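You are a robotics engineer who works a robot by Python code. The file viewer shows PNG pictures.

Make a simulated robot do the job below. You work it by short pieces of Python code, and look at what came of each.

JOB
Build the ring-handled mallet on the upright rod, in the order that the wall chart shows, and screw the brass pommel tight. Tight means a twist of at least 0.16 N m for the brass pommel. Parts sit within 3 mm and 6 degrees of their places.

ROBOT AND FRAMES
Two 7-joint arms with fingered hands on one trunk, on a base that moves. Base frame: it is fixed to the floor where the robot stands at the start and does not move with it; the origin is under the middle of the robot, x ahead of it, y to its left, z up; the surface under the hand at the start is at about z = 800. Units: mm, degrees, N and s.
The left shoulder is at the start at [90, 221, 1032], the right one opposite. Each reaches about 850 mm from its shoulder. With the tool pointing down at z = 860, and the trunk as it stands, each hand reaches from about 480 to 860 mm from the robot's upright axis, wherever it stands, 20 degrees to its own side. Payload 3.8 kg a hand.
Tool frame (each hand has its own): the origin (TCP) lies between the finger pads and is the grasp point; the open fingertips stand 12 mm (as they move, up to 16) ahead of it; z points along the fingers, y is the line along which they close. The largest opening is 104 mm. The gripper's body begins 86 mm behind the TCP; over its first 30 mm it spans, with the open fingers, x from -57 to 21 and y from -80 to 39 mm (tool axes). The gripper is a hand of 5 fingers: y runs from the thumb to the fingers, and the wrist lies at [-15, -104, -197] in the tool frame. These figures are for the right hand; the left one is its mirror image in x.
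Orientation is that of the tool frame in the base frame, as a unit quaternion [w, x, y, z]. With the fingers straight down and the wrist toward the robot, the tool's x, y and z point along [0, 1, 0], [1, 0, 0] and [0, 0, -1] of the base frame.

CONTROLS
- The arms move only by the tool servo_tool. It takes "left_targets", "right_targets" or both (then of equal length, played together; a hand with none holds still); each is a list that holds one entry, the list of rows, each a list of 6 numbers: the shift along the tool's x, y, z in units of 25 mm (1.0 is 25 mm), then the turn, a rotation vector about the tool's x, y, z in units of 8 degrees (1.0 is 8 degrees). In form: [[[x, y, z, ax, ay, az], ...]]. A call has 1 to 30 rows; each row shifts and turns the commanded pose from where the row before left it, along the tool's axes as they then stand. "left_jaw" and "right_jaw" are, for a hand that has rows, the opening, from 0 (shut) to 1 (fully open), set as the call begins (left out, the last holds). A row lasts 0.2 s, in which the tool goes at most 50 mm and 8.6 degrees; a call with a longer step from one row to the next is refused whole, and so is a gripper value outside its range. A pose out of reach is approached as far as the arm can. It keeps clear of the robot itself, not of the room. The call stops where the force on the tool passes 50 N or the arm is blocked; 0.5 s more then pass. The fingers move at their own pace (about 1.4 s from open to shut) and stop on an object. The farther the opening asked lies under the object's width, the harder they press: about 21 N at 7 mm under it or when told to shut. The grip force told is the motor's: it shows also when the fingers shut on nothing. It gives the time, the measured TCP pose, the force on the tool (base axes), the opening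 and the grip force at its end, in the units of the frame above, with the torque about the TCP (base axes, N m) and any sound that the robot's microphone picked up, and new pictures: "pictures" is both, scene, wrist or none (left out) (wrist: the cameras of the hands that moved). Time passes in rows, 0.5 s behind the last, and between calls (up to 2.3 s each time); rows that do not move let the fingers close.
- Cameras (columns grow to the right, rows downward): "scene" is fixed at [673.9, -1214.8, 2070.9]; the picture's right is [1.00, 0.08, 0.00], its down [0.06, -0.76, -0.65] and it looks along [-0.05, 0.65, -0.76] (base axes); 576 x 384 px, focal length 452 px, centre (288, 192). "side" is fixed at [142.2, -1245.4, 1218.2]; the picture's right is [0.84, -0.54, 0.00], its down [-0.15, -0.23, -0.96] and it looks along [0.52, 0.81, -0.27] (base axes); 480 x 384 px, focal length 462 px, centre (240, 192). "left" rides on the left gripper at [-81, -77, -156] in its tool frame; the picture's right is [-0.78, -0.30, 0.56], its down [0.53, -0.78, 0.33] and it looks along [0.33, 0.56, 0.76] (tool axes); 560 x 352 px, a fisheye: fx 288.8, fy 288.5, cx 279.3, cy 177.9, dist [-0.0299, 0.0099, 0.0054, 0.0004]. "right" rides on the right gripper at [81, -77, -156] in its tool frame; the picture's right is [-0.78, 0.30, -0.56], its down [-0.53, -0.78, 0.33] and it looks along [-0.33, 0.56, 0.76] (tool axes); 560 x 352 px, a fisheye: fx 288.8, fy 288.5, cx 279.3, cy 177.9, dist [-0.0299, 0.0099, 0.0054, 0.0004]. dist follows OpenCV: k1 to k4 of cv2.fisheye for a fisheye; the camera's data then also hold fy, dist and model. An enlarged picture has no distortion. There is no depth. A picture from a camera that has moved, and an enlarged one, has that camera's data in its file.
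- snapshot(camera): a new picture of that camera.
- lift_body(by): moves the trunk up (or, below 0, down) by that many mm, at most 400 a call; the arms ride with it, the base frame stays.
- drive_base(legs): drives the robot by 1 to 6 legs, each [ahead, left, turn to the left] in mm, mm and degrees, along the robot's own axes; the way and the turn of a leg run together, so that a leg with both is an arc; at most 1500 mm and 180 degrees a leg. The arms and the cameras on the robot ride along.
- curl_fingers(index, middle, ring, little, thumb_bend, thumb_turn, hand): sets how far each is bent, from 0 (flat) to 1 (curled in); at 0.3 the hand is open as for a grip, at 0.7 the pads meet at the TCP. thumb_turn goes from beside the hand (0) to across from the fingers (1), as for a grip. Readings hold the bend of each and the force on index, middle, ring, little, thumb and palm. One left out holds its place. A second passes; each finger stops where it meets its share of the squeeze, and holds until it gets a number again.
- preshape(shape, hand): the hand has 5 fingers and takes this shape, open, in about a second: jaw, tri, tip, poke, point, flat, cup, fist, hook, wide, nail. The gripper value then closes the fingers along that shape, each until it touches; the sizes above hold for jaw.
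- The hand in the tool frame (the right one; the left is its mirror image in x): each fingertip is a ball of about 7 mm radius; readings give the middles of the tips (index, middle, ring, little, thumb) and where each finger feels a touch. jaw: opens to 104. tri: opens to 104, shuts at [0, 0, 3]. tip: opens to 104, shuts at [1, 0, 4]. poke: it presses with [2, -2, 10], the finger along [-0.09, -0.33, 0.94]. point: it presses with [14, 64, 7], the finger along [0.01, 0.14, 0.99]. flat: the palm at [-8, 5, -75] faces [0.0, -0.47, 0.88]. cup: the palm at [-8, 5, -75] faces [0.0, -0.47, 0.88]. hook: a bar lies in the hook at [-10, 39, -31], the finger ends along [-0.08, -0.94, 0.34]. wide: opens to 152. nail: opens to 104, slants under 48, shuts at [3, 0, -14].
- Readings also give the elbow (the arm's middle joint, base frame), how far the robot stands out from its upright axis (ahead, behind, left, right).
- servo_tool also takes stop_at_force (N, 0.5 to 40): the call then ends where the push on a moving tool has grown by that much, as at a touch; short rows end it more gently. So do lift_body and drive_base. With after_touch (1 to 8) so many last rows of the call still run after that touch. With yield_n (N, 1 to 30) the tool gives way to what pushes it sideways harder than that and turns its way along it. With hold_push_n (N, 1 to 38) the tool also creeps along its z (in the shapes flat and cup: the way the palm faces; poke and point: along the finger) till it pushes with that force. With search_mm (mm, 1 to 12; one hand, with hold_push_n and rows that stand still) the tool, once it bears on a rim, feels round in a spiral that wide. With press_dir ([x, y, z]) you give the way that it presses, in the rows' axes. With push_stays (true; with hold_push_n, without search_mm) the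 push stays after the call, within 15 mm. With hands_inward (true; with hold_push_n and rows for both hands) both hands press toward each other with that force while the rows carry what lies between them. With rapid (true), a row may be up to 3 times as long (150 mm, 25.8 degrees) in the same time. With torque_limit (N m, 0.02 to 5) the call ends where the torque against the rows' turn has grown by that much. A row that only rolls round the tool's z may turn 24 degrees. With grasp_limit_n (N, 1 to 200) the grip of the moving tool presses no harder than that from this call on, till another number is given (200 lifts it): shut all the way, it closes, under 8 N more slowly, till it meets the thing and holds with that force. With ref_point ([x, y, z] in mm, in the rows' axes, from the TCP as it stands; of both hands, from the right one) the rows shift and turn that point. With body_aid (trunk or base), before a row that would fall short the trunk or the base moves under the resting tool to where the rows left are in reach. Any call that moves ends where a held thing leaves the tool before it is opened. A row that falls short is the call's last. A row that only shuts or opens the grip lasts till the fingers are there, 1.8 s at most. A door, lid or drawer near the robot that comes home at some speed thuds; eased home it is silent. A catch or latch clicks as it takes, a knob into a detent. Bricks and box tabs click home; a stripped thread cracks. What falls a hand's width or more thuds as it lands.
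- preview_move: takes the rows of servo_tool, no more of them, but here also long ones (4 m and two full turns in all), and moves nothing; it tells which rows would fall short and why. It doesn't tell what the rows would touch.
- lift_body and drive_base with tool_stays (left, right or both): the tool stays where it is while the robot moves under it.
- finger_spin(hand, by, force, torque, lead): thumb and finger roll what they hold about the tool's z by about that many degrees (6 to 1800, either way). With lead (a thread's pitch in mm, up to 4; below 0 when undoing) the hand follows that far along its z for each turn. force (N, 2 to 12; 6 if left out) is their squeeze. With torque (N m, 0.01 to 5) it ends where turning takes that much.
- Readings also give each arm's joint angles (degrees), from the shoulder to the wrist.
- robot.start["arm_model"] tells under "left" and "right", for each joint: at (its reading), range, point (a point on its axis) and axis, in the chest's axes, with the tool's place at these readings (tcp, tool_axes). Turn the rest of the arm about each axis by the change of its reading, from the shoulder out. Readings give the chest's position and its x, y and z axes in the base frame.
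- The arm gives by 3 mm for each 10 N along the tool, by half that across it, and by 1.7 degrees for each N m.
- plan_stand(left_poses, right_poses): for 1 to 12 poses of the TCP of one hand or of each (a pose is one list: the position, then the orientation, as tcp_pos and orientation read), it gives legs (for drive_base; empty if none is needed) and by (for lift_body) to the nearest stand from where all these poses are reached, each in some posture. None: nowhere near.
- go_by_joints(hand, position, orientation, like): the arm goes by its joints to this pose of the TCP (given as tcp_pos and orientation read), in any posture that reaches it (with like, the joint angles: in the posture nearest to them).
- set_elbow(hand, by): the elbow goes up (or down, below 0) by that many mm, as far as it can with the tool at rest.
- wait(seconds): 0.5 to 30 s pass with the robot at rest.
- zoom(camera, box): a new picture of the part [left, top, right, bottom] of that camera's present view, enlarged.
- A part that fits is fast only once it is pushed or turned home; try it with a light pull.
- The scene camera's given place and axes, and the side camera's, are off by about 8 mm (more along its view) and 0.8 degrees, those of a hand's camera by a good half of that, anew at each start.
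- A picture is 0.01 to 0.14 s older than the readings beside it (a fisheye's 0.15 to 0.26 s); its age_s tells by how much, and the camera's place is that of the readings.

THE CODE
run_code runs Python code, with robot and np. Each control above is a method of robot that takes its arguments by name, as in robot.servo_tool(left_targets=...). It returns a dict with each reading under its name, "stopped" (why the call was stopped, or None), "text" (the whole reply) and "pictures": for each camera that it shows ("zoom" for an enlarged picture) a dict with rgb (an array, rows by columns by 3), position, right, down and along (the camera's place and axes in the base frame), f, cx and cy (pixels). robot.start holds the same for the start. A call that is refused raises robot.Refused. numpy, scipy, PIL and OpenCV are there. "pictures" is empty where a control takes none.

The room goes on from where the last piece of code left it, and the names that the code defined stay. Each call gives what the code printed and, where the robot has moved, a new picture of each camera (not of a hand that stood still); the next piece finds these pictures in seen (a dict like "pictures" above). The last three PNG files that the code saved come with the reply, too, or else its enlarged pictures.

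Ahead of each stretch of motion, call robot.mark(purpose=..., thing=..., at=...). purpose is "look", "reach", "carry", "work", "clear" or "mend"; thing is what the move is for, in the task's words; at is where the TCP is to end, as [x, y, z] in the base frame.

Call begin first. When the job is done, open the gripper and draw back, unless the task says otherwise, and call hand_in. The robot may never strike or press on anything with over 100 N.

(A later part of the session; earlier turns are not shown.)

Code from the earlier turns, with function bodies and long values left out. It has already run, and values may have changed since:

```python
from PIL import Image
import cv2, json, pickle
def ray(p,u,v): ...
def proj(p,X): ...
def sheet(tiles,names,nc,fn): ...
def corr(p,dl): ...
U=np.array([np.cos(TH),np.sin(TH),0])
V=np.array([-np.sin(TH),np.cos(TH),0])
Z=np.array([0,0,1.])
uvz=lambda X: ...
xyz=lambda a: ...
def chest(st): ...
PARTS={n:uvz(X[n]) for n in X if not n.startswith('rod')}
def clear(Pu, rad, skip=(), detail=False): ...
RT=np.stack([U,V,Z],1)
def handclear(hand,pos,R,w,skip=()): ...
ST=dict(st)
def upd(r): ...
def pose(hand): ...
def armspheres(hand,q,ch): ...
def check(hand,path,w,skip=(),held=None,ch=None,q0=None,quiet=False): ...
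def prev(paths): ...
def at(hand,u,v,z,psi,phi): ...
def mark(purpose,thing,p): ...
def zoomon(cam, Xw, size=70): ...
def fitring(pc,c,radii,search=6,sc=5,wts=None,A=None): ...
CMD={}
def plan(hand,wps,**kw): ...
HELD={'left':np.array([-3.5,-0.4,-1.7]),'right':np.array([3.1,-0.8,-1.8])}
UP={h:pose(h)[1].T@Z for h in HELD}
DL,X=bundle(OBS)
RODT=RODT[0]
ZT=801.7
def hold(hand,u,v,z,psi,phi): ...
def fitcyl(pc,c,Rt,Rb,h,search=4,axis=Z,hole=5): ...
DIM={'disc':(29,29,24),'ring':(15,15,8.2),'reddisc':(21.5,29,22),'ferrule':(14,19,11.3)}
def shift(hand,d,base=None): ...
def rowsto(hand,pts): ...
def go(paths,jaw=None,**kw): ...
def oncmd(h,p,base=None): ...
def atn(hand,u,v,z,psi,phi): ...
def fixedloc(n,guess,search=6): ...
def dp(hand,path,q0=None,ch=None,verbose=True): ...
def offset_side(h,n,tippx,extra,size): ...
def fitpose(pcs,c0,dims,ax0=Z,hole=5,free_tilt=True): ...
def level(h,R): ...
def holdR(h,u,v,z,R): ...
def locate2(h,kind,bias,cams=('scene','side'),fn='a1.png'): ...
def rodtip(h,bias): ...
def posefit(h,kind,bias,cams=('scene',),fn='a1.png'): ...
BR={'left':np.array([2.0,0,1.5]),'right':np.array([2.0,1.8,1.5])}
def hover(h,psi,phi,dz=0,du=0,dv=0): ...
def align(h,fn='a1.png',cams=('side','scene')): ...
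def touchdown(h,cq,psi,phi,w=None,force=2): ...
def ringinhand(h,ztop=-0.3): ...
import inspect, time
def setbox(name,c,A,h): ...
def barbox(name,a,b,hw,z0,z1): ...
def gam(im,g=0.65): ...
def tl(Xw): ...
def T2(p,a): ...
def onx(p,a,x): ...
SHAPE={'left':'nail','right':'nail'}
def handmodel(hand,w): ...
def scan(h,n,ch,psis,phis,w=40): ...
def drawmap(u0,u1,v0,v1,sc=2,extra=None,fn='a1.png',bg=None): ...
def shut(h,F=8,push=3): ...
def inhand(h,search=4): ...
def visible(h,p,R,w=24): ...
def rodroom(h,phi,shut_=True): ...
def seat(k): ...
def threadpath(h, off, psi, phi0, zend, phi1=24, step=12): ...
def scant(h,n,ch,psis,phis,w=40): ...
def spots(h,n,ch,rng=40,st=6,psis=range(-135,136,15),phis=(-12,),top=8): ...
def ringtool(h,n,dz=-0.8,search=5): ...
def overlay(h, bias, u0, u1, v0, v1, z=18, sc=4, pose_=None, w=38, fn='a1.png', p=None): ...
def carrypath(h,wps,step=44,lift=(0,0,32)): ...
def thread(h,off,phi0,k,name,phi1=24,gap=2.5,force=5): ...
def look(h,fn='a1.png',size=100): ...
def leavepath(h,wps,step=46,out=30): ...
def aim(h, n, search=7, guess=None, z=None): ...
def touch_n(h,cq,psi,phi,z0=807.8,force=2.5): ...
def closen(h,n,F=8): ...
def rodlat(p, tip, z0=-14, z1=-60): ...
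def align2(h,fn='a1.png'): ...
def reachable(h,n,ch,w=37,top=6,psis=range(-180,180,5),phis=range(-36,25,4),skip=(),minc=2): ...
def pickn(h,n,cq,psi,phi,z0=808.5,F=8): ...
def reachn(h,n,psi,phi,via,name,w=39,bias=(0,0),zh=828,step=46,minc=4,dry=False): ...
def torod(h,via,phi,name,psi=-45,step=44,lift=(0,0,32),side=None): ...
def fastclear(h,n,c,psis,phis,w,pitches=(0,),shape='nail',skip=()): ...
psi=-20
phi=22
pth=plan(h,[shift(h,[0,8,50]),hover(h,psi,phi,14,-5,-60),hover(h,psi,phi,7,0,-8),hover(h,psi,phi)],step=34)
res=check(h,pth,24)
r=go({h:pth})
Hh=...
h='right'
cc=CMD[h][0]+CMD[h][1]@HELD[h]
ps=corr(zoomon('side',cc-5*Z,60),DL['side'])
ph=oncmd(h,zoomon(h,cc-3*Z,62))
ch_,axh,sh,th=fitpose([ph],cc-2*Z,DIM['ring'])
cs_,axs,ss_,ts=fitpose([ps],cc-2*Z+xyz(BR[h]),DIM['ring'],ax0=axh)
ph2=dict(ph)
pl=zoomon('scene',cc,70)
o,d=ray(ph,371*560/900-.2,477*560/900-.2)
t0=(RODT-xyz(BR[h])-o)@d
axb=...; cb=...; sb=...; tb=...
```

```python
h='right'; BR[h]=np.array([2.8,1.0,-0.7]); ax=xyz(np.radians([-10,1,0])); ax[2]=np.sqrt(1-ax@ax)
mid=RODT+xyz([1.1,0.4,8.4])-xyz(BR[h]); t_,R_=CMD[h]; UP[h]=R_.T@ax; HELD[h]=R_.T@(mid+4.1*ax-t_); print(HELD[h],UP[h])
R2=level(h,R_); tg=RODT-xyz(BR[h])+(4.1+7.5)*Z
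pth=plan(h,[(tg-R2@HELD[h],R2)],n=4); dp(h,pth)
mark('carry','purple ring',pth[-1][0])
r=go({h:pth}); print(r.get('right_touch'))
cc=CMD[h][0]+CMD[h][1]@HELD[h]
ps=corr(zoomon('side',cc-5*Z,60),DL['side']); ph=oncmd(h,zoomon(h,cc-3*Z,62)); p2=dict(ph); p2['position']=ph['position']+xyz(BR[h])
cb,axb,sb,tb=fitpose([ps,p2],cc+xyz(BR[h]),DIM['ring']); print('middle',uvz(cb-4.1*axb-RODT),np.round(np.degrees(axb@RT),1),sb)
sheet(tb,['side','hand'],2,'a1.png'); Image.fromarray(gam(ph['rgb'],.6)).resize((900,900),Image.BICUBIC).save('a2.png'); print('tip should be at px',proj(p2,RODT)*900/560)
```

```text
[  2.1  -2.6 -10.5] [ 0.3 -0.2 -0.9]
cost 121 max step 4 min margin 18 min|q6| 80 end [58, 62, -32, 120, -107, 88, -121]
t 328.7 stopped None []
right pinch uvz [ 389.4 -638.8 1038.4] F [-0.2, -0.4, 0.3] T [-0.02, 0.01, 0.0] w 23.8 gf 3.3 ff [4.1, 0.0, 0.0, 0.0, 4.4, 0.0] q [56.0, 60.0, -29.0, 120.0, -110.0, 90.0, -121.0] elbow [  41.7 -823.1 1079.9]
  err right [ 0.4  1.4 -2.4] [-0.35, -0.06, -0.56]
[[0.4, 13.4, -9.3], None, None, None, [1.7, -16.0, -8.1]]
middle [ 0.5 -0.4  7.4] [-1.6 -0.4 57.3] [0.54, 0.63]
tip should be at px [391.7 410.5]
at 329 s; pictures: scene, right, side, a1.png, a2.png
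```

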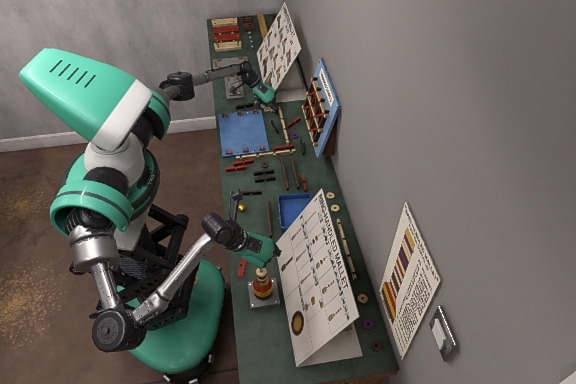

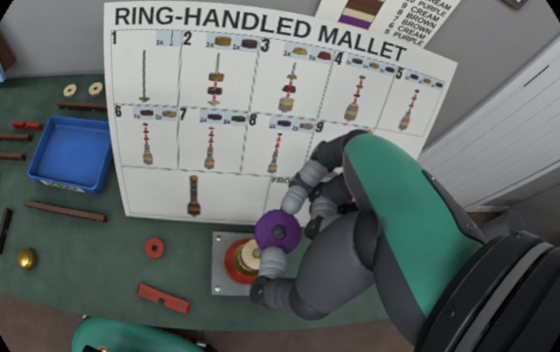

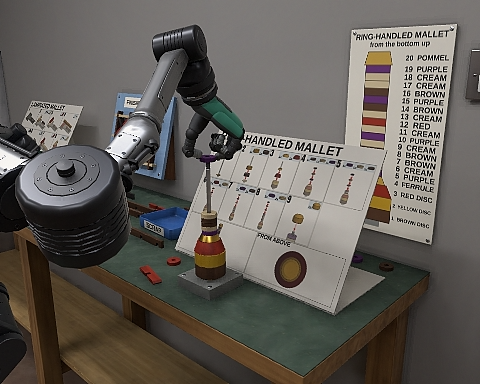

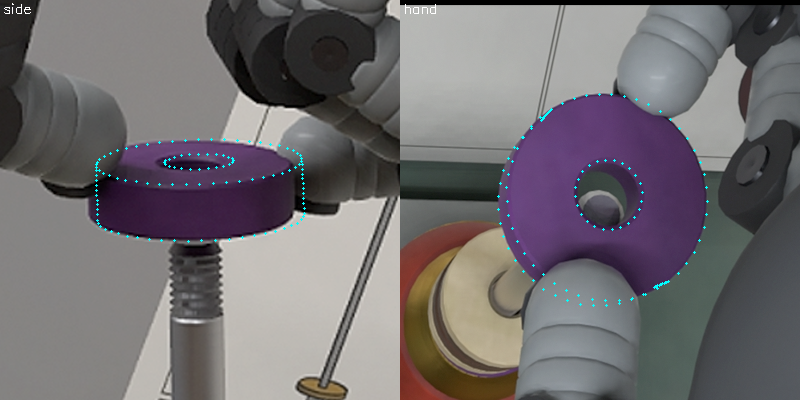

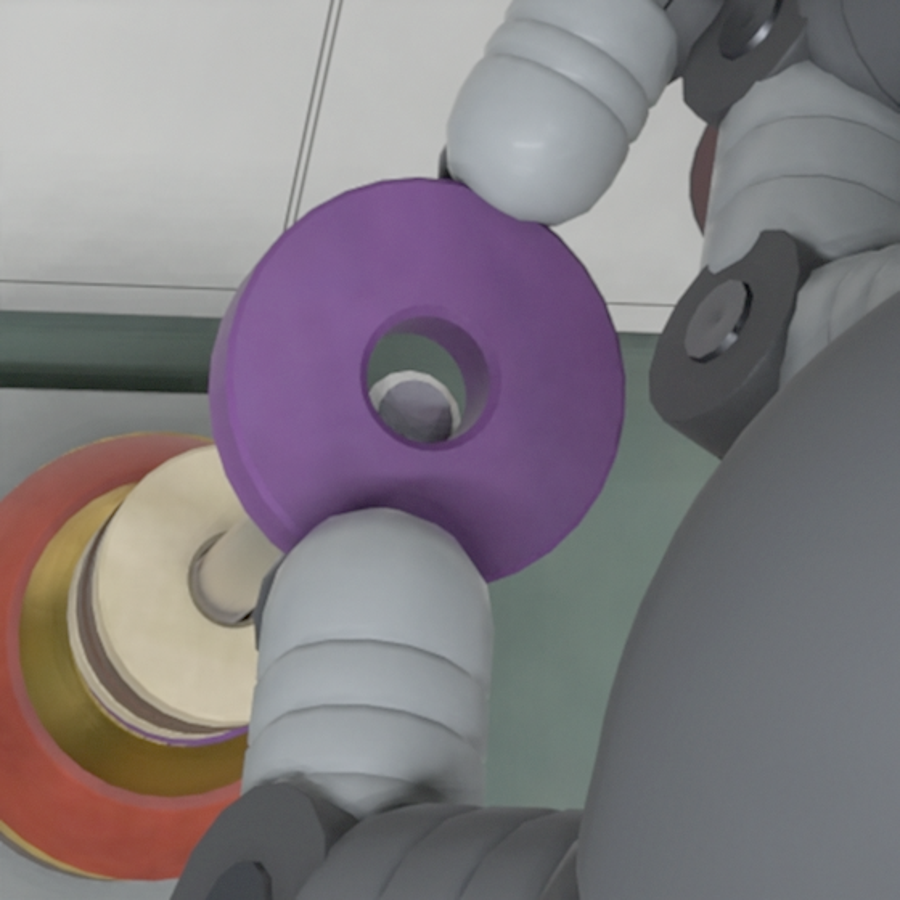

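```python
o,d=ray(ph,415*560/900-.2,414*560/900-.2); t0=(RODT-xyz(BR[h])-o)@d; R_=[]
for dt in (-2,0,2):
    b_=RODT-(o+d*(t0+dt)); p2=dict(ph); p2['position']=ph['position']+b_
    cb,axb,sb,tb=fitpose([ps,p2],cc+b_,DIM['ring']); print(dt,'bias',uvz(b_),'middle',uvz(cb-4.1*axb-RODT),np.round(np.degrees(axb@RT),1),sb); R_.append((sum(sb),uvz(cb-4.1*axb-RODT),tb))
_,off,tb=max(R_,key=lambda a:a[0]); sheet(tb,['side','hand'],2,'a2.png')
assert np.hypot(*off[:2])<2.5
L,ph_=threadpath(h,off,0,22,seat(10)+2.5,22); L=L[1:]; c0=CMD[h][0]; L=[(np.array([*L[0][0][:2],c0[2]]),L[0][1])]+L
pth=rowsto(h,L); res=check(h,pth,24,skip=('rod','stack')); S,tag=handmodel(h,24); Pu=(pth[-1][0]+S[:,:3]@pth[-1][1].T)@RT; D,N=clear(Pu,S[:,3]); print('rod room',D[:,N.index('rod')].min())
```

```text
-2 bias [ 3.4  2.3 -2.9] middle [0.6 1.5 7.1] [-0.7 -1.3 57.3] [0.69, 0.59]
0 bias [ 3.   2.7 -1. ] middle [0.5 1.4 7.1] [ 0.  -1.1 57.3] [0.69, 0.61]
2 bias [2.7 3.1 0.9] middle [0.6 1.5 7.1] [-0.7 -1.1 57.3] [0.69, 0.58]
right 12 rows {'hand': ((56.2, 'tip', 'head'), 12), 'arm': (117, 'rod', 12), 'margin': [23, 23, 23, 23, 23, 22, 22, 22, 22, 22, 22, 22], 'q': [37.0, 59.0, -25.0, 122.0, -119.0, 80.0, -124.0]}
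rod room 7.080702558830356
at 329 s; pictures: a2.png
```

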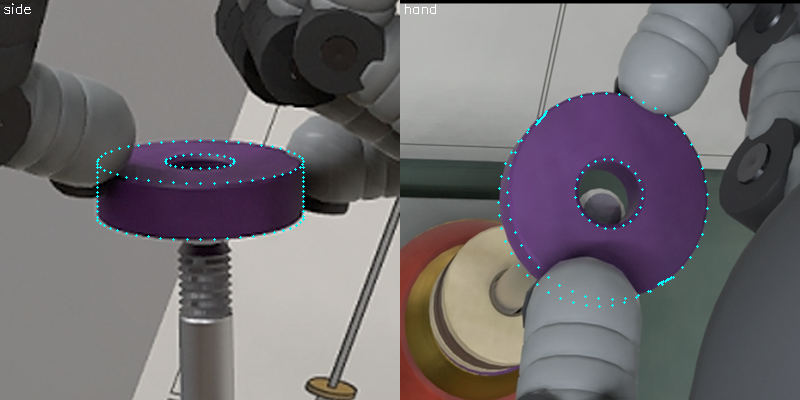

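```python
h='right'
mark('carry','purple ring',pth[-1][0])
r=go({h:pth},stop_at_force=3); print(r.get('right_touch'),uvz(CMD[h][0]+CMD[h][1]@HELD[h])); look(h)
```

```text
t 333.3 stopped None []
right pinch uvz [ 389.9 -641.1  943.6] F [-0.1, 1.2, -0.2] T [0.01, 0.0, 0.02] w 24.4 gf 3.7 ff [4.3, 0.0, 0.1, 0.0, 4.5, 0.0] q [42.0, 64.0, -33.0, 122.0, -117.0, 76.0, -121.0] elbow [   6.1 -825.3 1064.5]
  err right [ 1.3  0.5 -3.2] [-0.35, -0.06, -0.56]
[[0.7, 13.8, -9.9], None, None, None, [3.1, -15.3, -7.3]] [ 387.4 -644.3  961.4]
at 333 s; pictures: scene, right, side, a1.png
```

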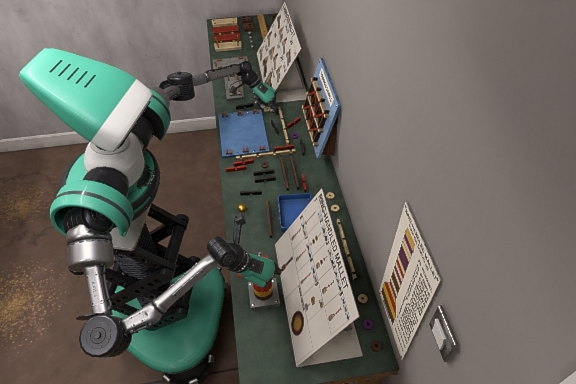

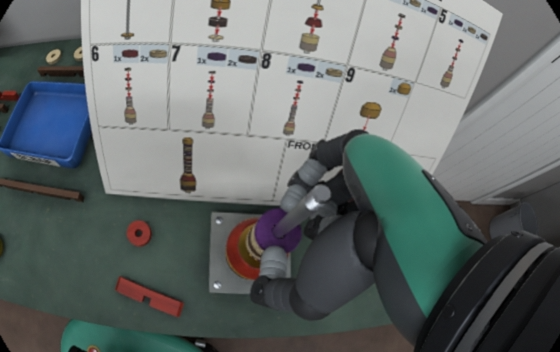

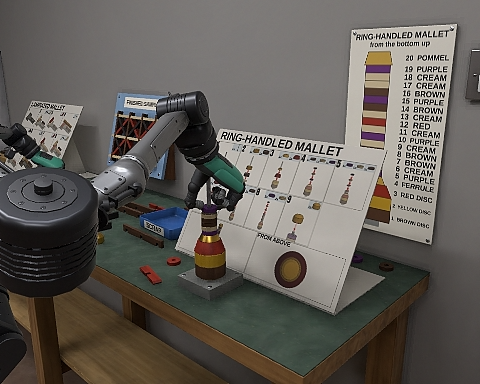

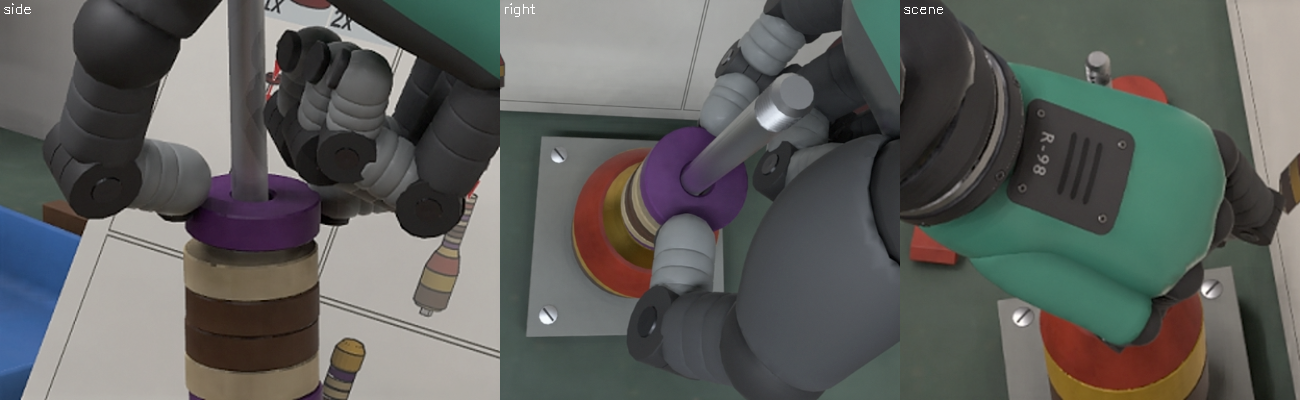

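```python
h='right'; PARTS['stack']=np.array([390.8,-642.3,seat(10)])
SHAPE[h]='tip'; print(handclear(h,*CMD[h],104,('stack',)))
pth=leavepath(h,[at(h,350,-790,900,-20,5)],step=40,out=45); res=check(h,pth[1:],104); dp(h,pth)
assert res['hand'][0][0]>3
mark('clear','purple ring',pth[-1][0])
r=upd(robot.preshape(shape='tip',hand=h)); r=go({h:pth})
h='left'; phi=-12; BR[h]=np.array([1.8,2.2,0.0])
pth=carrypath(h,[hold(h,495,215,905,-45,phi),hover(h,-45,phi,14,0,70),hover(h,-45,phi,7,0,9),hover(h,-45,phi,2)],step=42,lift=(-3,0,32)); res=check(h,pth[1:],24); dp(h,pth); r=prev({h:pth})
```

```text
(9.5, 'curl', 'rod')
right 6 rows {'hand': ((14.6, 'curl', 'stack'), 1), 'arm': (130, 'rod', 1), 'margin': [22, 22, 22, 23, 23, 24], 'q': [5.0, 91.0, -10.0, 120.0, -119.0, 48.0, -131.0]}
cost 751 max step 9 min margin 22 min|q6| 47 end [5, 91, -10, 120, -119, 48, -131]
t 336.1 stopped None []
right pinch uvz [ 349.2 -790.5  898.7] F [-0.3, 0.3, 0.6] T [-0.02, -0.02, 0.01] w 94.0 gf 0.1 ff [0.0, 0.0, 0.0, 0.0, 0.0, 0.0] q [26.0, 90.0, -31.0, 120.0, -119.0, 49.0, -131.0] elbow [ -75.1 -845.3 1164.4]
  err right [-0.8 -0.5 -1.3] [-0.25, 0.18, -0.28]
left 28 rows {'hand': ((7.1, 'curl', 'board2'), 1), 'arm': (154, 'board2', 1), 'margin': [38, 39, 42, 40, 31, 32, 29, 25, 22, 22, 17, 12, 9, 6, 5, 5, 6, 8, 11, 6, 0, -1, -1, -1, -1, -1, -1, -1], 'q': [-49.0, 147.0, 69.0, 123.0, 74.0, -63.0, 62.0]}
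cost 6924 max step 13 min margin 5 min|q6| 65 end [92, -10, -72, 79, 45, -93, 45]
preview: every row is in reach
left fingertips at the last pose, as now bent (base frame): [[557.0, -537.0, 1056.0], [539.0, -525.0, 1102.0], [545.0, -511.0, 1113.0], [550.0, -501.0, 1119.0], [523.0, -516.0, 1057.0]]
at 337 s; pictures: scene, right, side
```

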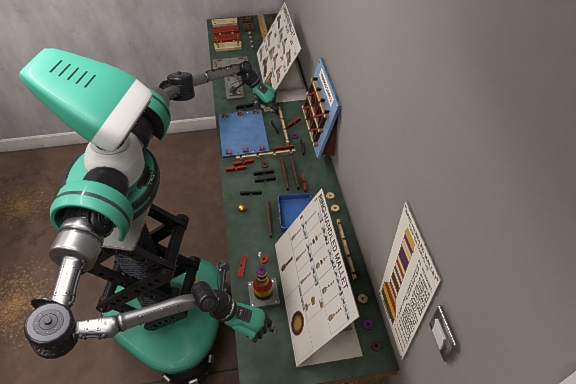

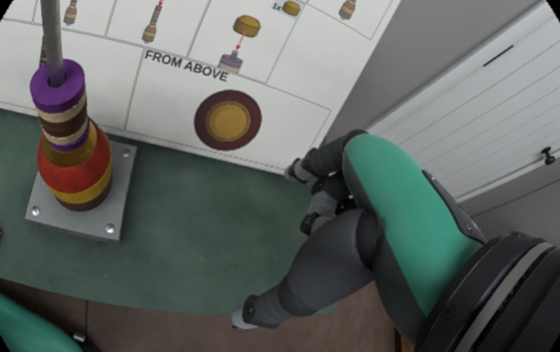

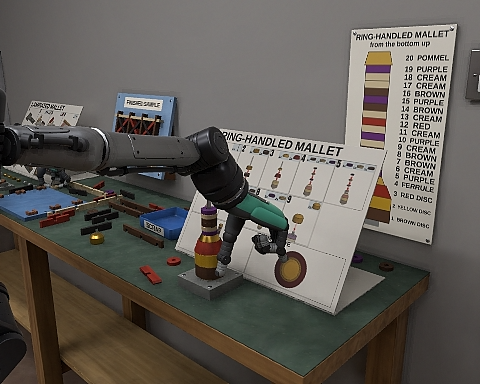

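```python
h='left'; phi=-12
for via in [[hold(h,505,215,905,-45,phi),hold(h,520,-120,985,-45,phi)],[hold(h,505,215,890,-45,phi),hold(h,515,-250,930,-45,phi)]]:
    pth=carrypath(h,via+[hover(h,-45,phi,14,25,70),hover(h,-45,phi,7,3,9),hover(h,-45,phi,2)],step=46,lift=(-3,0,32)); res=check(h,pth[1:],24); Q=dp(h,pth); print(Q[::3].astype(int)); r=prev({h:pth})
```

```text
left 26 rows {'hand': ((7.1, 'curl', 'board2'), 1), 'arm': (154, 'board2', 1), 'margin': [38, 39, 42, 41, 39, 35, 33, 31, 30, 29, 25, 23, 20, 18, 17, 17, 12, 7, 1, -1, -1, -1, -1, -1, -1, -1], 'q': [-45.0, 146.0, 62.0, 118.0, 77.0, -56.0, 55.0]}
cost 4851 max step 14 min margin 12 min|q6| 65 end [89, -11, -69, 79, 41, -94, 43]
[[  16   68    0   38  106  -65  -94]
 [   3   62   30   55   87  -74  -82]
 [  -2   49   43   90   71  -84  -59]
 [   5   42   33  110   61  -90  -39]
 [  19   39   13  120   50  -94  -21]
 [  34   36  -10  126   43  -99    0]
 [  58   30  -39  122   40 -101   21]
 [  77   13  -58  106   40 -101   35]
 [  86   -7  -66   83   39  -97   41]]
preview: every row is in reach
left fingertips at the last pose, as now bent (base frame): [[558.0, -536.0, 1057.0], [540.0, -525.0, 1103.0], [546.0, -510.0, 1113.0], [550.0, -501.0, 1120.0], [523.0, -515.0, 1058.0]]
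left 26 rows {'hand': ((7.2, 'curl', 'board2'), 1), 'arm': (94, 'jigblk', 16), 'margin': [38, 39, 42, 40, 38, 35, 32, 35, 32, 27, 24, 22, 21, 22, 22, 22, 22, 17, 15, 13, 11, 11, 11, 12, 9, 8], 'q': [82.0, -14.0, -62.0, 79.0, 31.0, -99.0, 38.0]}
cost 4814 max step 15 min margin 12 min|q6| 65 end [89, -11, -69, 79, 41, -94, 43]
[[  16   68    0   38  106  -65  -94]
 [   4   60   32   56   83  -75  -82]
 [  -2   45   42   91   68  -83  -59]
 [   1   38   31  111   57  -85  -41]
 [  10   36   10  121   45  -85  -21]
 [  27   30  -14  121   32  -90   -4]
 [  49   24  -37  118   30  -99   15]
 [  72   11  -56  105   35 -101   33]
 [  86   -7  -66   83   39  -97   41]]
preview: every row is in reach
left fingertips at the last pose, as now bent (base frame): [[558.0, -537.0, 1057.0], [540.0, -525.0, 1103.0], [546.0, -511.0, 1113.0], [550.0, -501.0, 1120.0], [523.0, -516.0, 1058.0]]
at 340 s; pictures: scene, side
```

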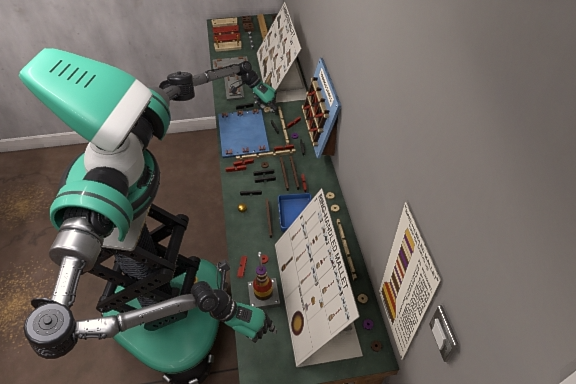

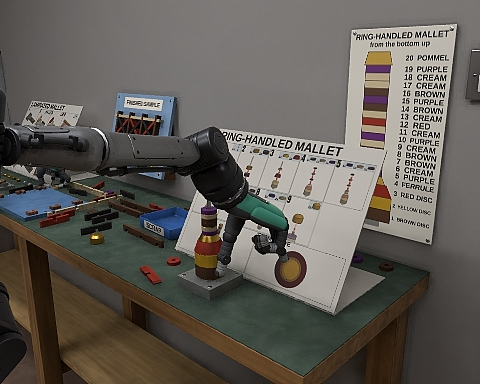

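```python
def mutual(h,path,w=24,wo=104):
    o='left' if h=='right' else 'right'; So,_=handmodel(o,wo); po,Ro=CMD[o]; A=np.vstack([np.c_[po+So[:,:3]@Ro.T,So[:,3]],armspheres(o,np.array(ST[o+'_joint angles']),chest(ST))]); S,_=handmodel(h,w)
    return round(float(min((np.linalg.norm((p+S[:,:3]@R.T)[:,None]-A[None,:,:3],axis=2)-S[:,3][:,None]-A[None,:,3]).min() for p,R in path)),1)
def align3(h,fn='a1.png'):
    cc=CMD[h][0]+CMD[h][1]@HELD[h]; tp,Rp=pose(h); guess=(cc+xyz(BR[h])+tp+Rp@HELD[h]+xyz([0.5,2,2]))/2
    ps=corr(zoomon('scene',guess-5*Z,60),DL['scene']); cuv,s1,v1=fitcyl(ps,guess,15,15,8.2,6)
    o,d=ray(ps,*cuv); dh=np.array([d[0],d[1],0]); t=((RODT-o)@dh)/(dh@dh); q=o+t*d; e1=np.cross(Z,dh/np.linalg.norm(dh)); a1=(q-RODT)@e1
    ph=oncmd(h,zoomon(h,cc-22*Z,105)); c_,s2,v2=fitring(ph,cc,[4.9,14.8],search=4)
    lat,e2,v3,s3=rodlat(ph,c_-15*Z,-22,-60)
    x=np.linalg.solve([[e1@U,e1@V],[e2@U,e2@V]],[a1,-lat]); along=(x[0]*U+x[1]*V)@dh/(dh@dh); off=np.array([x[0],x[1],(q+along*d)[2]-4.1-RODT[2]])
    print('ring middle - rod tip',off,'scene',round(a1,2),'hand',round(-lat,2),'scores',np.round([s1,s2,s3],2),'bias',uvz(RODT+xyz(off)+4.1*Z-cc))
    sheet([v1,cv2.resize(v2,(400,400)),v3],['scene',h,'rod'],3,fn); return off
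print(mutual(h,pth+[hold(h,390,-642,z,-45,f) for z,f in [(1030,0),(1000,20),(968,24)]]))
mark('carry','cream ring',pth[-1][0])
r=go({h:pth}); print(r.get('left_touch'))
if r['stopped'] is None: off=align3(h); Hh,v=inhand(h)
```

```text
59.4
t 346.6 stopped None []
left pinch uvz [ 400.8 -640.5 1040.9] F [-0.2, -1.0, -0.7] T [0.0, -0.02, 0.02] w 23.8 gf 8.0 ff [7.3, 0.1, 0.1, 0.0, 7.2, 0.0] q [98.0, -8.0, -78.0, 78.0, 51.0, -88.0, 49.0] elbow [ 333.  -262.6 1172.4]
  err left [ 8.2 -1.5 -2.9] [0.31, -0.32, 0.63]
[[-2.9, 15.0, -11.7], None, None, None, [-1.7, -14.5, -12.9]]
ring middle - rod tip [ 5.4 -1.4 11.9] scene -5.48 hand -2.3 scores [0.5 0.7 0.8] bias [-0.9  2.4  1.7]
in hand [ -2.9   0.5 -13.4] 0.75 | free fit [ -2.4   1.  -13.6] tilt vs assumed (tool x,y) [0.5 0.6] [0.54]
at 349 s; pictures: scene, left, side, a1.png
```

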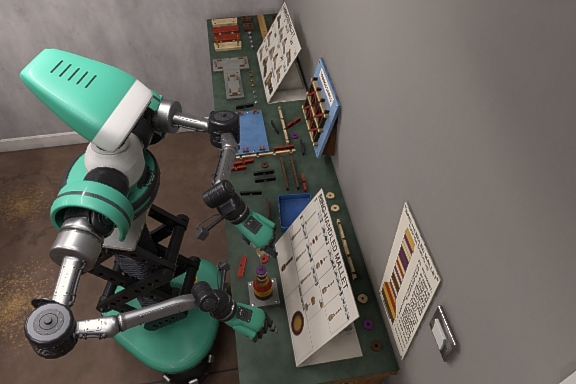

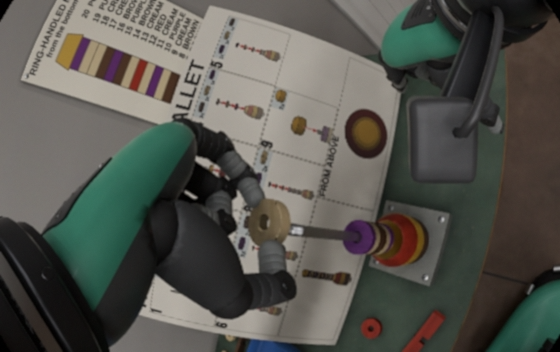

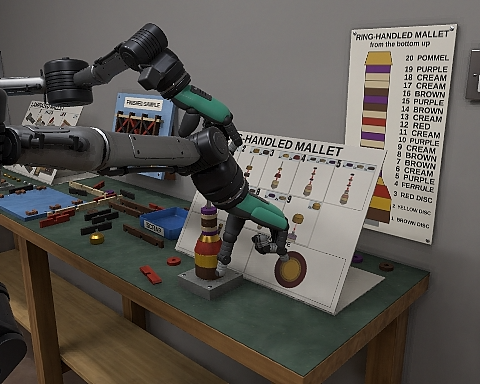

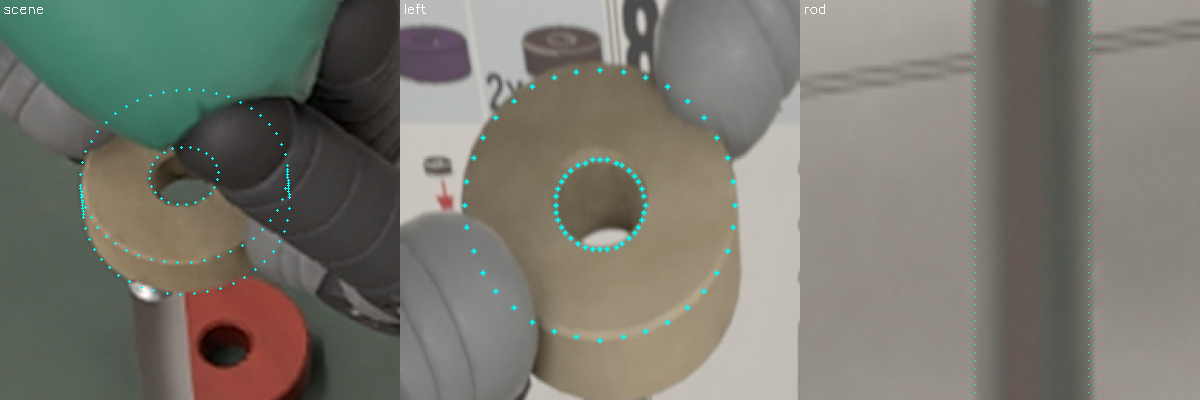

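```python
h='left'; CMD[h]=(pth[-1][0]+xyz([5,0,0]),pth[-1][1]); off=align3(h)
p2=shift(h,[-off[0],-off[1],-(off[2]-9.5)]); pth=plan(h,[p2],n=2)
mark('carry','cream ring',p2[0])
r=go({h:pth}); off=align3(h)
```

```text
ring middle - rod tip [ 5.5 -1.2 10.6] scene -5.58 hand -2.0 scores [0.5 0.8 0.8] bias [ 2.3  1.  -2.5]
t 352.9 stopped None []
left pinch uvz [ 394.2 -638.2 1038.4] F [-0.1, -0.1, 0.0] T [-0.01, -0.01, -0.02] w 23.8 gf 7.9 ff [7.8, 0.0, 0.0, 0.1, 7.7, 0.0] q [100.0, -8.0, -81.0, 80.0, 54.0, -87.0, 51.0] elbow [ 333.6 -259.3 1182.2]
  err left [ 2.2 -0.3 -4.3] [-0.01, -0.4, 0.5]
ring middle - rod tip [-0.3  0.7  8.7] scene 0.29 hand 0.7 scores [0.5 0.8 0.9] bias [ 2.1  1.7 -3.3]
at 354 s; pictures: scene, left, side, a1.png
```

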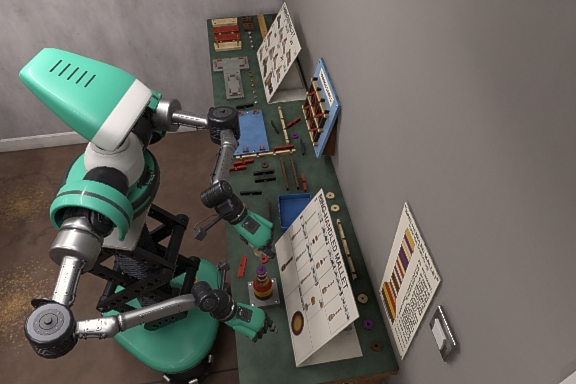

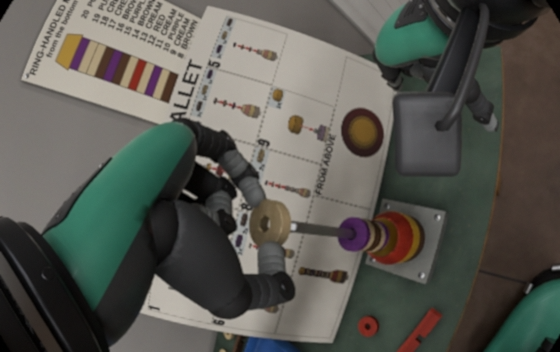

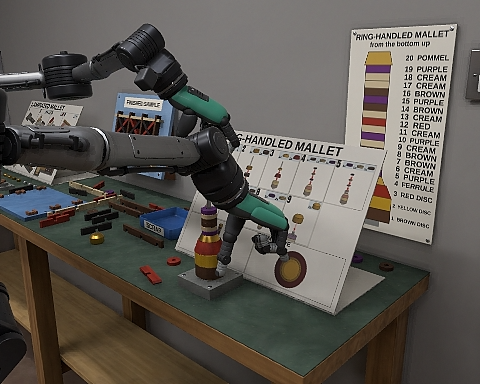

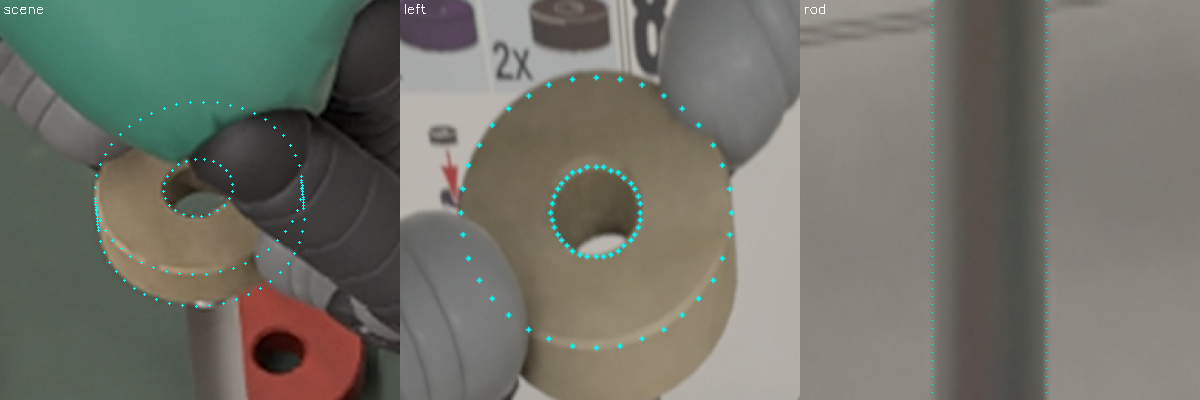

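```python
src=inspect.getsource(go).replace("np.linalg.norm(e)<6","np.linalg.norm(e)<11"); exec(src)
h='left'; CMD[h]=shift(h,[0,0,-2.5]); BR[h]=np.array([2.0,2.0,-0.3])
r=thread(h,np.array([-0.3,0.5,8.7]),-12,11,'cream ring',phi1=22); look(h)
print(fastclear(h,'R1',PARTS['R1'],range(-120,-20,5),range(-8,5,4),38)[:10])
for psi in (-45,-50,-60): print(fastclear(h,'R1',PARTS['R1'],[psi],(-8,-4,0),38))
```

```text
t 358.7 stopped None []
left pinch uvz [ 388.  -644.5  951.3] F [-0.6, 0.5, 0.5] T [0.02, 0.01, -0.01] w 23.9 gf 3.6 ff [3.4, 0.0, 0.0, 0.0, 4.3, 0.0] q [84.0, 9.0, -81.0, 88.0, 60.0, -57.0, 59.0] elbow [ 355.8 -181.8 1103.5]
  err left [ 2.9  1.2 -0.9] [-0.08, -0.21, 0.44]
[-1.5, 19.3, -14.6] [-2.5, -21.4, -15.2] [[-1.1, 13.6, -11.4], None, None, None, [0.0, -15.3, -8.1]] ring top [ 388.7 -643.3  969.2] lean 22.0
[(16.2, -115, -8, 0, 'curl', 'board'), (15.5, -120, -8, 0, 'thumb', 'foot'), (14.8, -110, -8, 0, 'curl', 'board'), (14.7, -120, -4, 0, 'curl', 'board'), (13.7, -105, -8, 0, 'curl', 'board'), (13.0, -115, -4, 0, 'curl', 'board'), (12.8, -100, -8, 0, 'curl', 'board'), (12.3, -95, -8, 0, 'curl', 'board'), (12.0, -90, -8, 0, 'curl', 'board'), (11.7, -120, 0, 0, 'curl', 'board')]
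[(11.2, -45, -8, 0, 'curl', 'board'), (8.7, -45, -4, 0, 'curl', 'board'), (5.6, -45, 0, 0, 'curl', 'board')]
[(10.6, -50, -8, 0, 'curl', 'board'), (7.4, -50, -4, 0, 'curl', 'board'), (4.2, -50, 0, 0, 'curl', 'board')]
[(9.2, -60, -8, 0, 'curl', 'board'), (5.7, -60, -4, 0, 'curl', 'board'), (2.3, -60, 0, 0, 'curl', 'board')]
at 359 s; pictures: scene, left, side, a1.png
```

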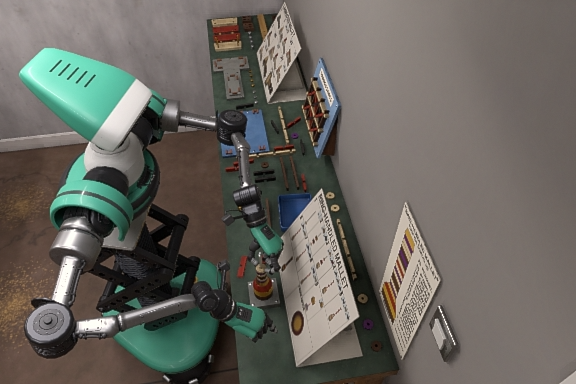

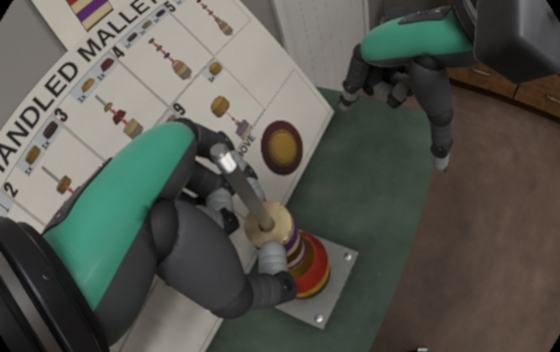

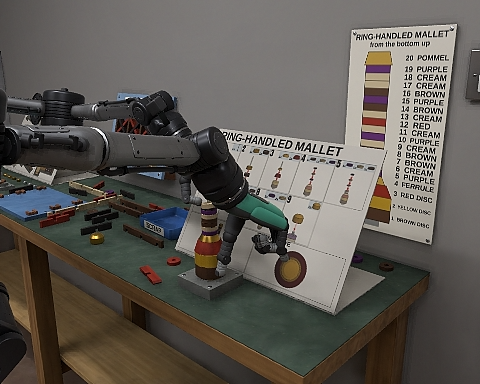

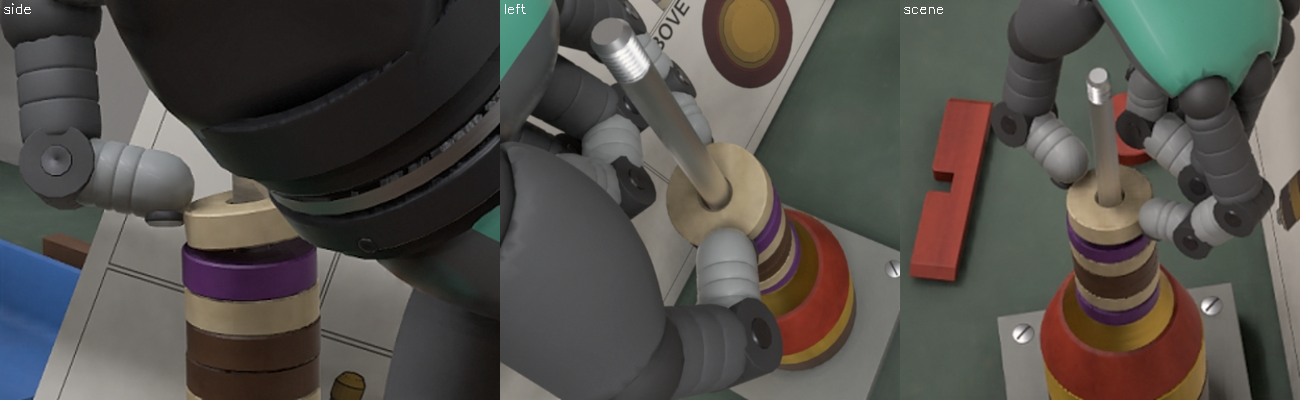

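```python
h='left'; psi,phi=-47,-3
a,b=reachn(h,'R1',psi,phi,[atn(h,412,-545,945,-47,6)],'red ring',bias=(1.5,0.5),step=40)
pa=zoomon('side',xyz([390.8,-642,935]),90); pb=zoomon('scene',xyz([390.8,-642,945]),90); sheet([gam(pa['rgb'],.8),gam(pb['rgb'],.8)[:,48:528]],['',''],2,'a1.png')
```

```text
left 7 rows {'hand': ((12.1, 'tip', 'stack'), 1), 'arm': (154, 'bar12', 7), 'margin': [37, 41, 40, 38, 37, 39, 40], 'q': [73.0, 23.0, -92.0, 104.0, 34.0, -64.0, 57.0]}
cost 378 max step 6 min margin 32 min|q6| 56 end [73, 23, -92, 104, 34, -64, 57]
preview: every row is in reach
left fingertips at the last pose, as now bent (base frame): [[537.0, -407.0, 826.0], [522.0, -388.0, 869.0], [529.0, -373.0, 877.0], [534.0, -362.0, 882.0], [502.0, -386.0, 827.0]]
t 364.4 stopped None []
left pinch uvz [ 409.1 -509.7  810.2] F [0.3, 0.2, -0.7] T [-0.02, -0.02, 0.01] w 40.8 gf 0.0 ff [0.0, 0.0, 0.1, 0.0, 0.1, 0.1] q [80.0, 23.0, -98.0, 104.0, 36.0, -62.0, 62.0] elbow [ 354.2 -111.  1075. ]
  err left [1.7 0.5 0.6] [0.15, -0.44, 0.69]
aim left R1 free [ 403.3 -512.7  810.1] at assumed height [ 405.7 -512.6  807. ] scores [0.7 0.8 0.9 0.9 0.9 0.9 0.8]
at 366 s; pictures: scene, left, side, a3.png, a1.png
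```

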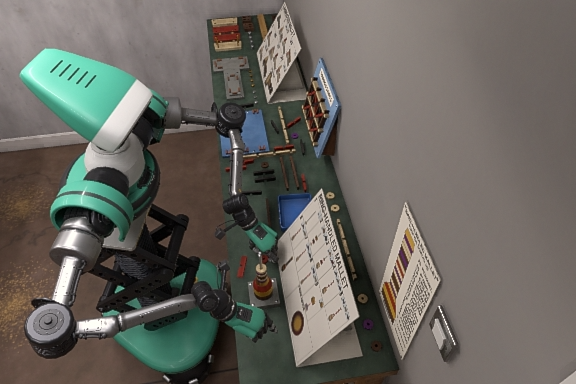

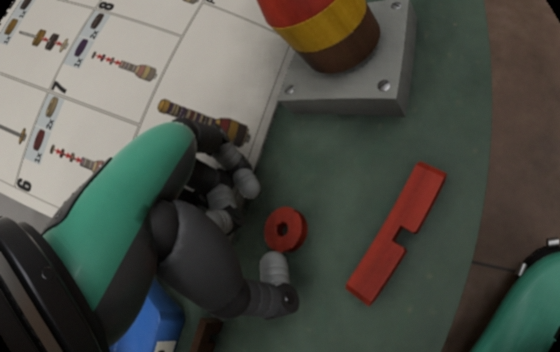

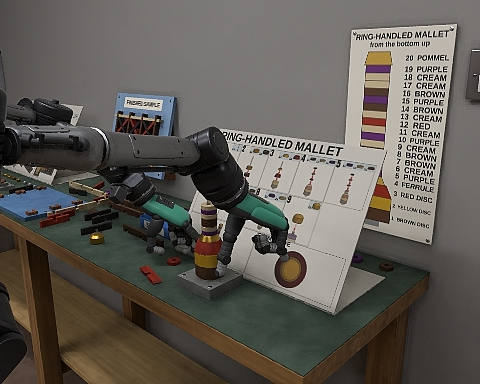

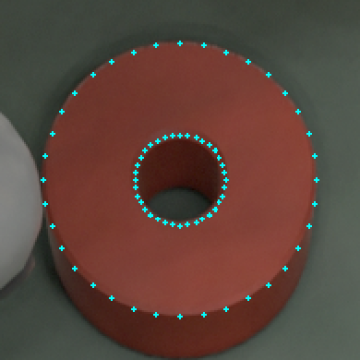

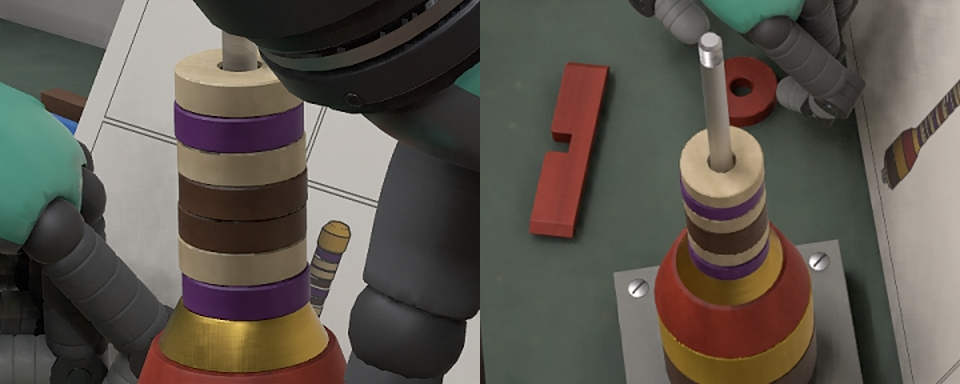

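```python
h='left'; cq=(a[:2]+b[:2])/2
mark('reach','red ring',atn(h,*cq,809,psi,phi)[0])
v=pickn(h,'R1',cq,psi,phi,808.5); Image.fromarray(v).save('a2.png')
r=torod(h,[hold(h,400,-530,930,-46,phi)],phi,'red ring',step=40)
off=align3(h)
```

```text
t 368.6 stopped stopped in row 8 (left hand): the force on the tool changed by as much as was asked; the commanded pose now lies on the row's line, as far along as the tool got []
left pinch uvz [ 410.3 -510.5  790. ] F [0.4, -0.7, 2.0] T [-0.05, -0.03, 0.0] w 40.1 gf 0.0 ff [2.0, 0.0, 0.0, 0.0, 0.0, 0.1] q [78.0, 22.0, -99.0, 101.0, 34.0, -60.0, 63.0] elbow [ 355.3 -112.7 1066.4]
  err left [3.3 0.7 6.4] [-0.1, -0.39, 0.69]
NP cmd [ 404.5 -512.6  808.4] [[-4.6, 22.9, -7.2], None, None, None, None]
in hand [ -0.9  -1.1 -13.2] 0.9 | free fit [ -1.8  -1.8 -14.9] tilt vs assumed (tool x,y) [-1.5  0.5] [0.77]
t 372.9 stopped None []
left pinch uvz [ 409.9 -510.4  789.5] F [-0.7, 0.5, 3.9] T [0.02, 0.04, 0.02] w 25.3 gf 8.4 ff [9.3, 0.0, 0.0, 0.1, 9.9, 0.1] q [78.0, 22.0, -99.0, 101.0, 34.0, -60.0, 63.0] elbow [ 355.3 -112.7 1066.4]
moved [-0.4  0.1 -0.5] [-1.8, 19.6, -14.1] [-1.7, -20.8, -15.6] [[-3.0, 14.1, -12.9], None, None, None, [-2.1, -16.1, -12.2]]
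in hand [ -0.9   1.1 -13.2] 0.83 | free fit [ -2.    0.1 -15.3] tilt vs assumed (tool x,y) [-1.4  0.5] [0.67]
left 12 rows {'hand': ((13.0, 'tip', 'rod'), 12), 'arm': (172, 'board', 1), 'margin': [40, 39, 38, 36, 36, 37, 38, 35, 31, 24, 21, 20], 'q': [104.0, -3.0, -85.0, 82.0, 65.0, -77.0, 56.0]}
cost 562 max step 8 min margin 20 min|q6| 59 end [104, -3, -85, 82, 65, -77, 56]
preview: every row is in reach
left fingertips at the last pose, as now bent (base frame): [[552.0, -538.0, 1056.0], [537.0, -521.0, 1101.0], [543.0, -505.0, 1108.0], [548.0, -495.0, 1114.0], [517.0, -518.0, 1057.0]]
t 378.1 stopped None []
left pinch uvz [ 391.8 -642.5 1038. ] F [-0.1, -0.7, -0.8] T [0.0, -0.02, 0.02] w 24.6 gf 7.7 ff [7.5, 0.0, 0.1, 0.1, 7.6, 0.1] q [104.0, -3.0, -84.0, 82.0, 63.0, -77.0, 56.0] elbow [ 348.1 -240.7 1199.8]
  err left [ 2.6 -0.7 -3.4] [-0.05, -0.29, 0.8]
[[-3.0, 13.5, -13.1], None, None, None, [-2.5, -15.6, -12.8]]
ring middle - rod tip [ 0.1 -0.5 10.6] scene -0.13 hand -0.5 scores [0.6 0.9 1. ] bias [ 2.1  1.5 -0.8]
at 379 s; pictures: scene, left, side, a2.png, a1.png
```

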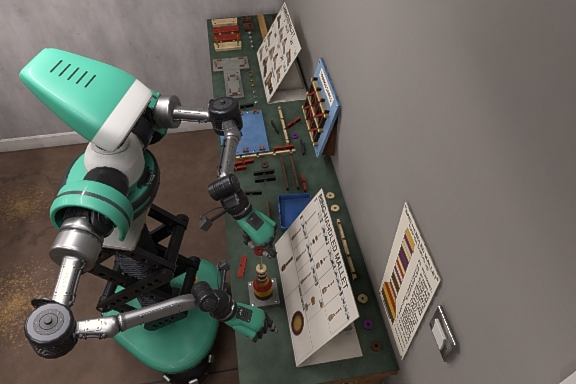

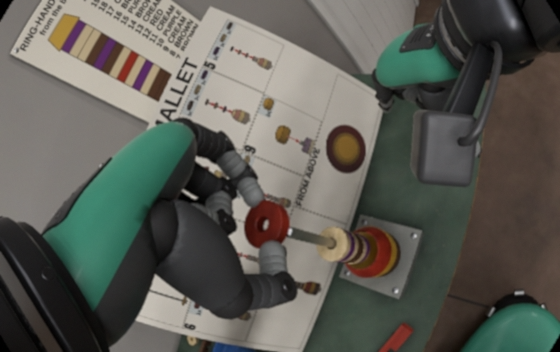

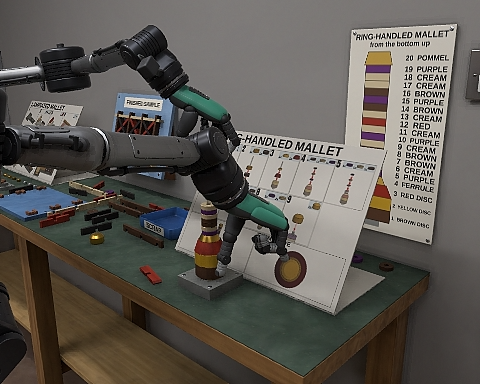

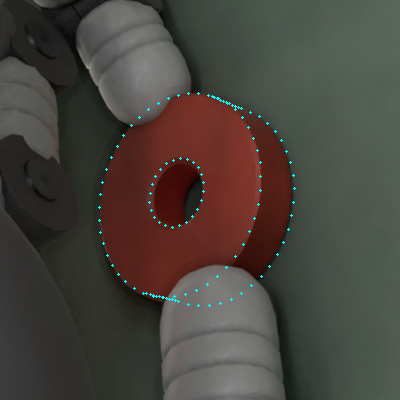

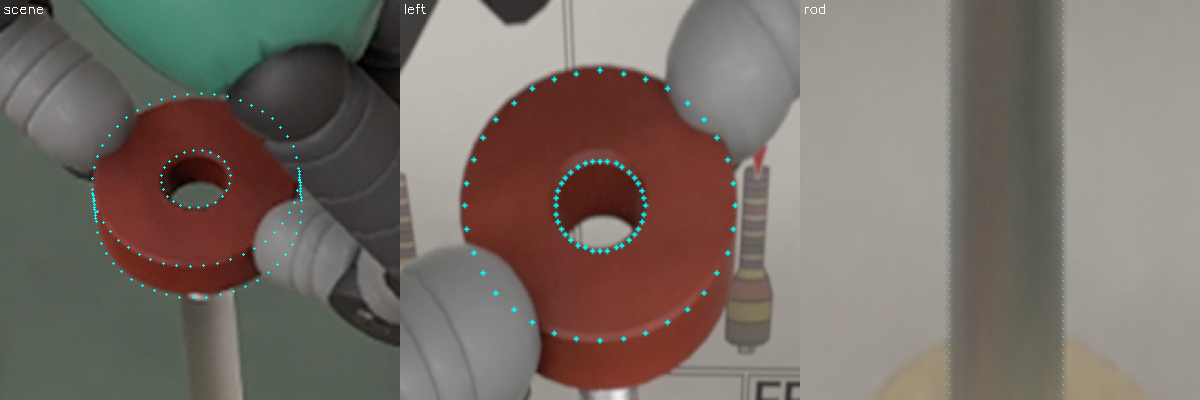

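```python
h='left'
r=thread(h,off,phi,12,'red ring',phi1=20); look(h,'a2.png')
c=PARTS['C3']
o=fastclear(h,'C3',c,range(-110,-20,5),range(-36,-14,2),37); print(o[:6]); print([a for a in o if a[2]>=-28][:5])
for du,dv in [(0,10),(0,20),(-4,30),(-8,40),(-14,50),(-20,60),(-25,70),(-28,80)]:
    q=c+[du,dv,0]; o=fastclear(h,'C3',q,range(-100,-25,5),range(-32,1,4),26); ok=[a for a in o if a[0]>5]; D,N=clear(np.array([[q[0],q[1],ZT+4]]),15,('C3','table'))
    print(du,dv,'ring room',round(D.min(),1),max(ok,key=lambda a:(a[2],a[0])) if ok else o[0])
```

```text
t 383.7 stopped None []
left pinch uvz [ 387.1 -647.3  958.2] F [-0.2, 0.8, 1.5] T [0.01, -0.01, -0.04] w 24.3 gf 7.9 ff [8.0, 0.1, 0.0, 0.0, 8.4, 0.0] q [91.0, 8.0, -87.0, 88.0, 63.0, -56.0, 62.0] elbow [ 360.4 -185.6 1135.2]
  err left [ 2.8 -1.2 -2.8] [0.21, -0.36, 0.81]
[-1.8, 19.6, -14.1] [-1.7, -20.8, -15.6] [[-1.6, 15.0, -13.2], None, None, None, [-1.7, -14.6, -15.0]] ring top [ 388.6 -643.3  977.4] lean 20.0
[(5.8, -50, -34, 0, 'thumb', 'tray'), (5.6, -55, -34, 0, 'idx', 'C4'), (5.3, -55, -36, 0, 'idx', 'C4'), (5.0, -45, -32, 0, 'curl', 'wall'), (4.7, -50, -32, 0, 'curl', 'wall'), (4.7, -55, -32, 0, 'curl', 'wall')]
[(3.7, -100, -26, 0, 'idx', 'C4'), (3.7, -100, -28, 0, 'idx', 'C4'), (3.0, -40, -28, 0, 'tip', 'bar15'), (2.5, -45, -28, 0, 'curl', 'wall'), (2.2, -40, -26, 0, 'curl', 'wall')]
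0 10 ring room 18.5 (5.6, -95, -24, 0, 'curl', 'wall')
0 20 ring room 19.5 (8.0, -90, -28, 0, 'curl', 'wall')
-4 30 ring room 19.6 (6.9, -85, -24, 0, 'curl', 'wall')
-8 40 ring room 22.9 (5.6, -30, -8, 0, 'palm', 'wall')
-14 50 ring room 27.8 (6.3, -30, 0, 0, 'palm', 'wall')
-20 60 ring room 34.9 (9.4, -30, 0, 0, 'palm', 'sample')
-25 70 ring room 41.2 (7.8, -30, -4, 0, 'thumb', 'bar8')
-28 80 ring room 37.6 (5.1, -35, -8, 0, 'palm', 'sample')
at 384 s; pictures: scene, left, side, a2.png
```

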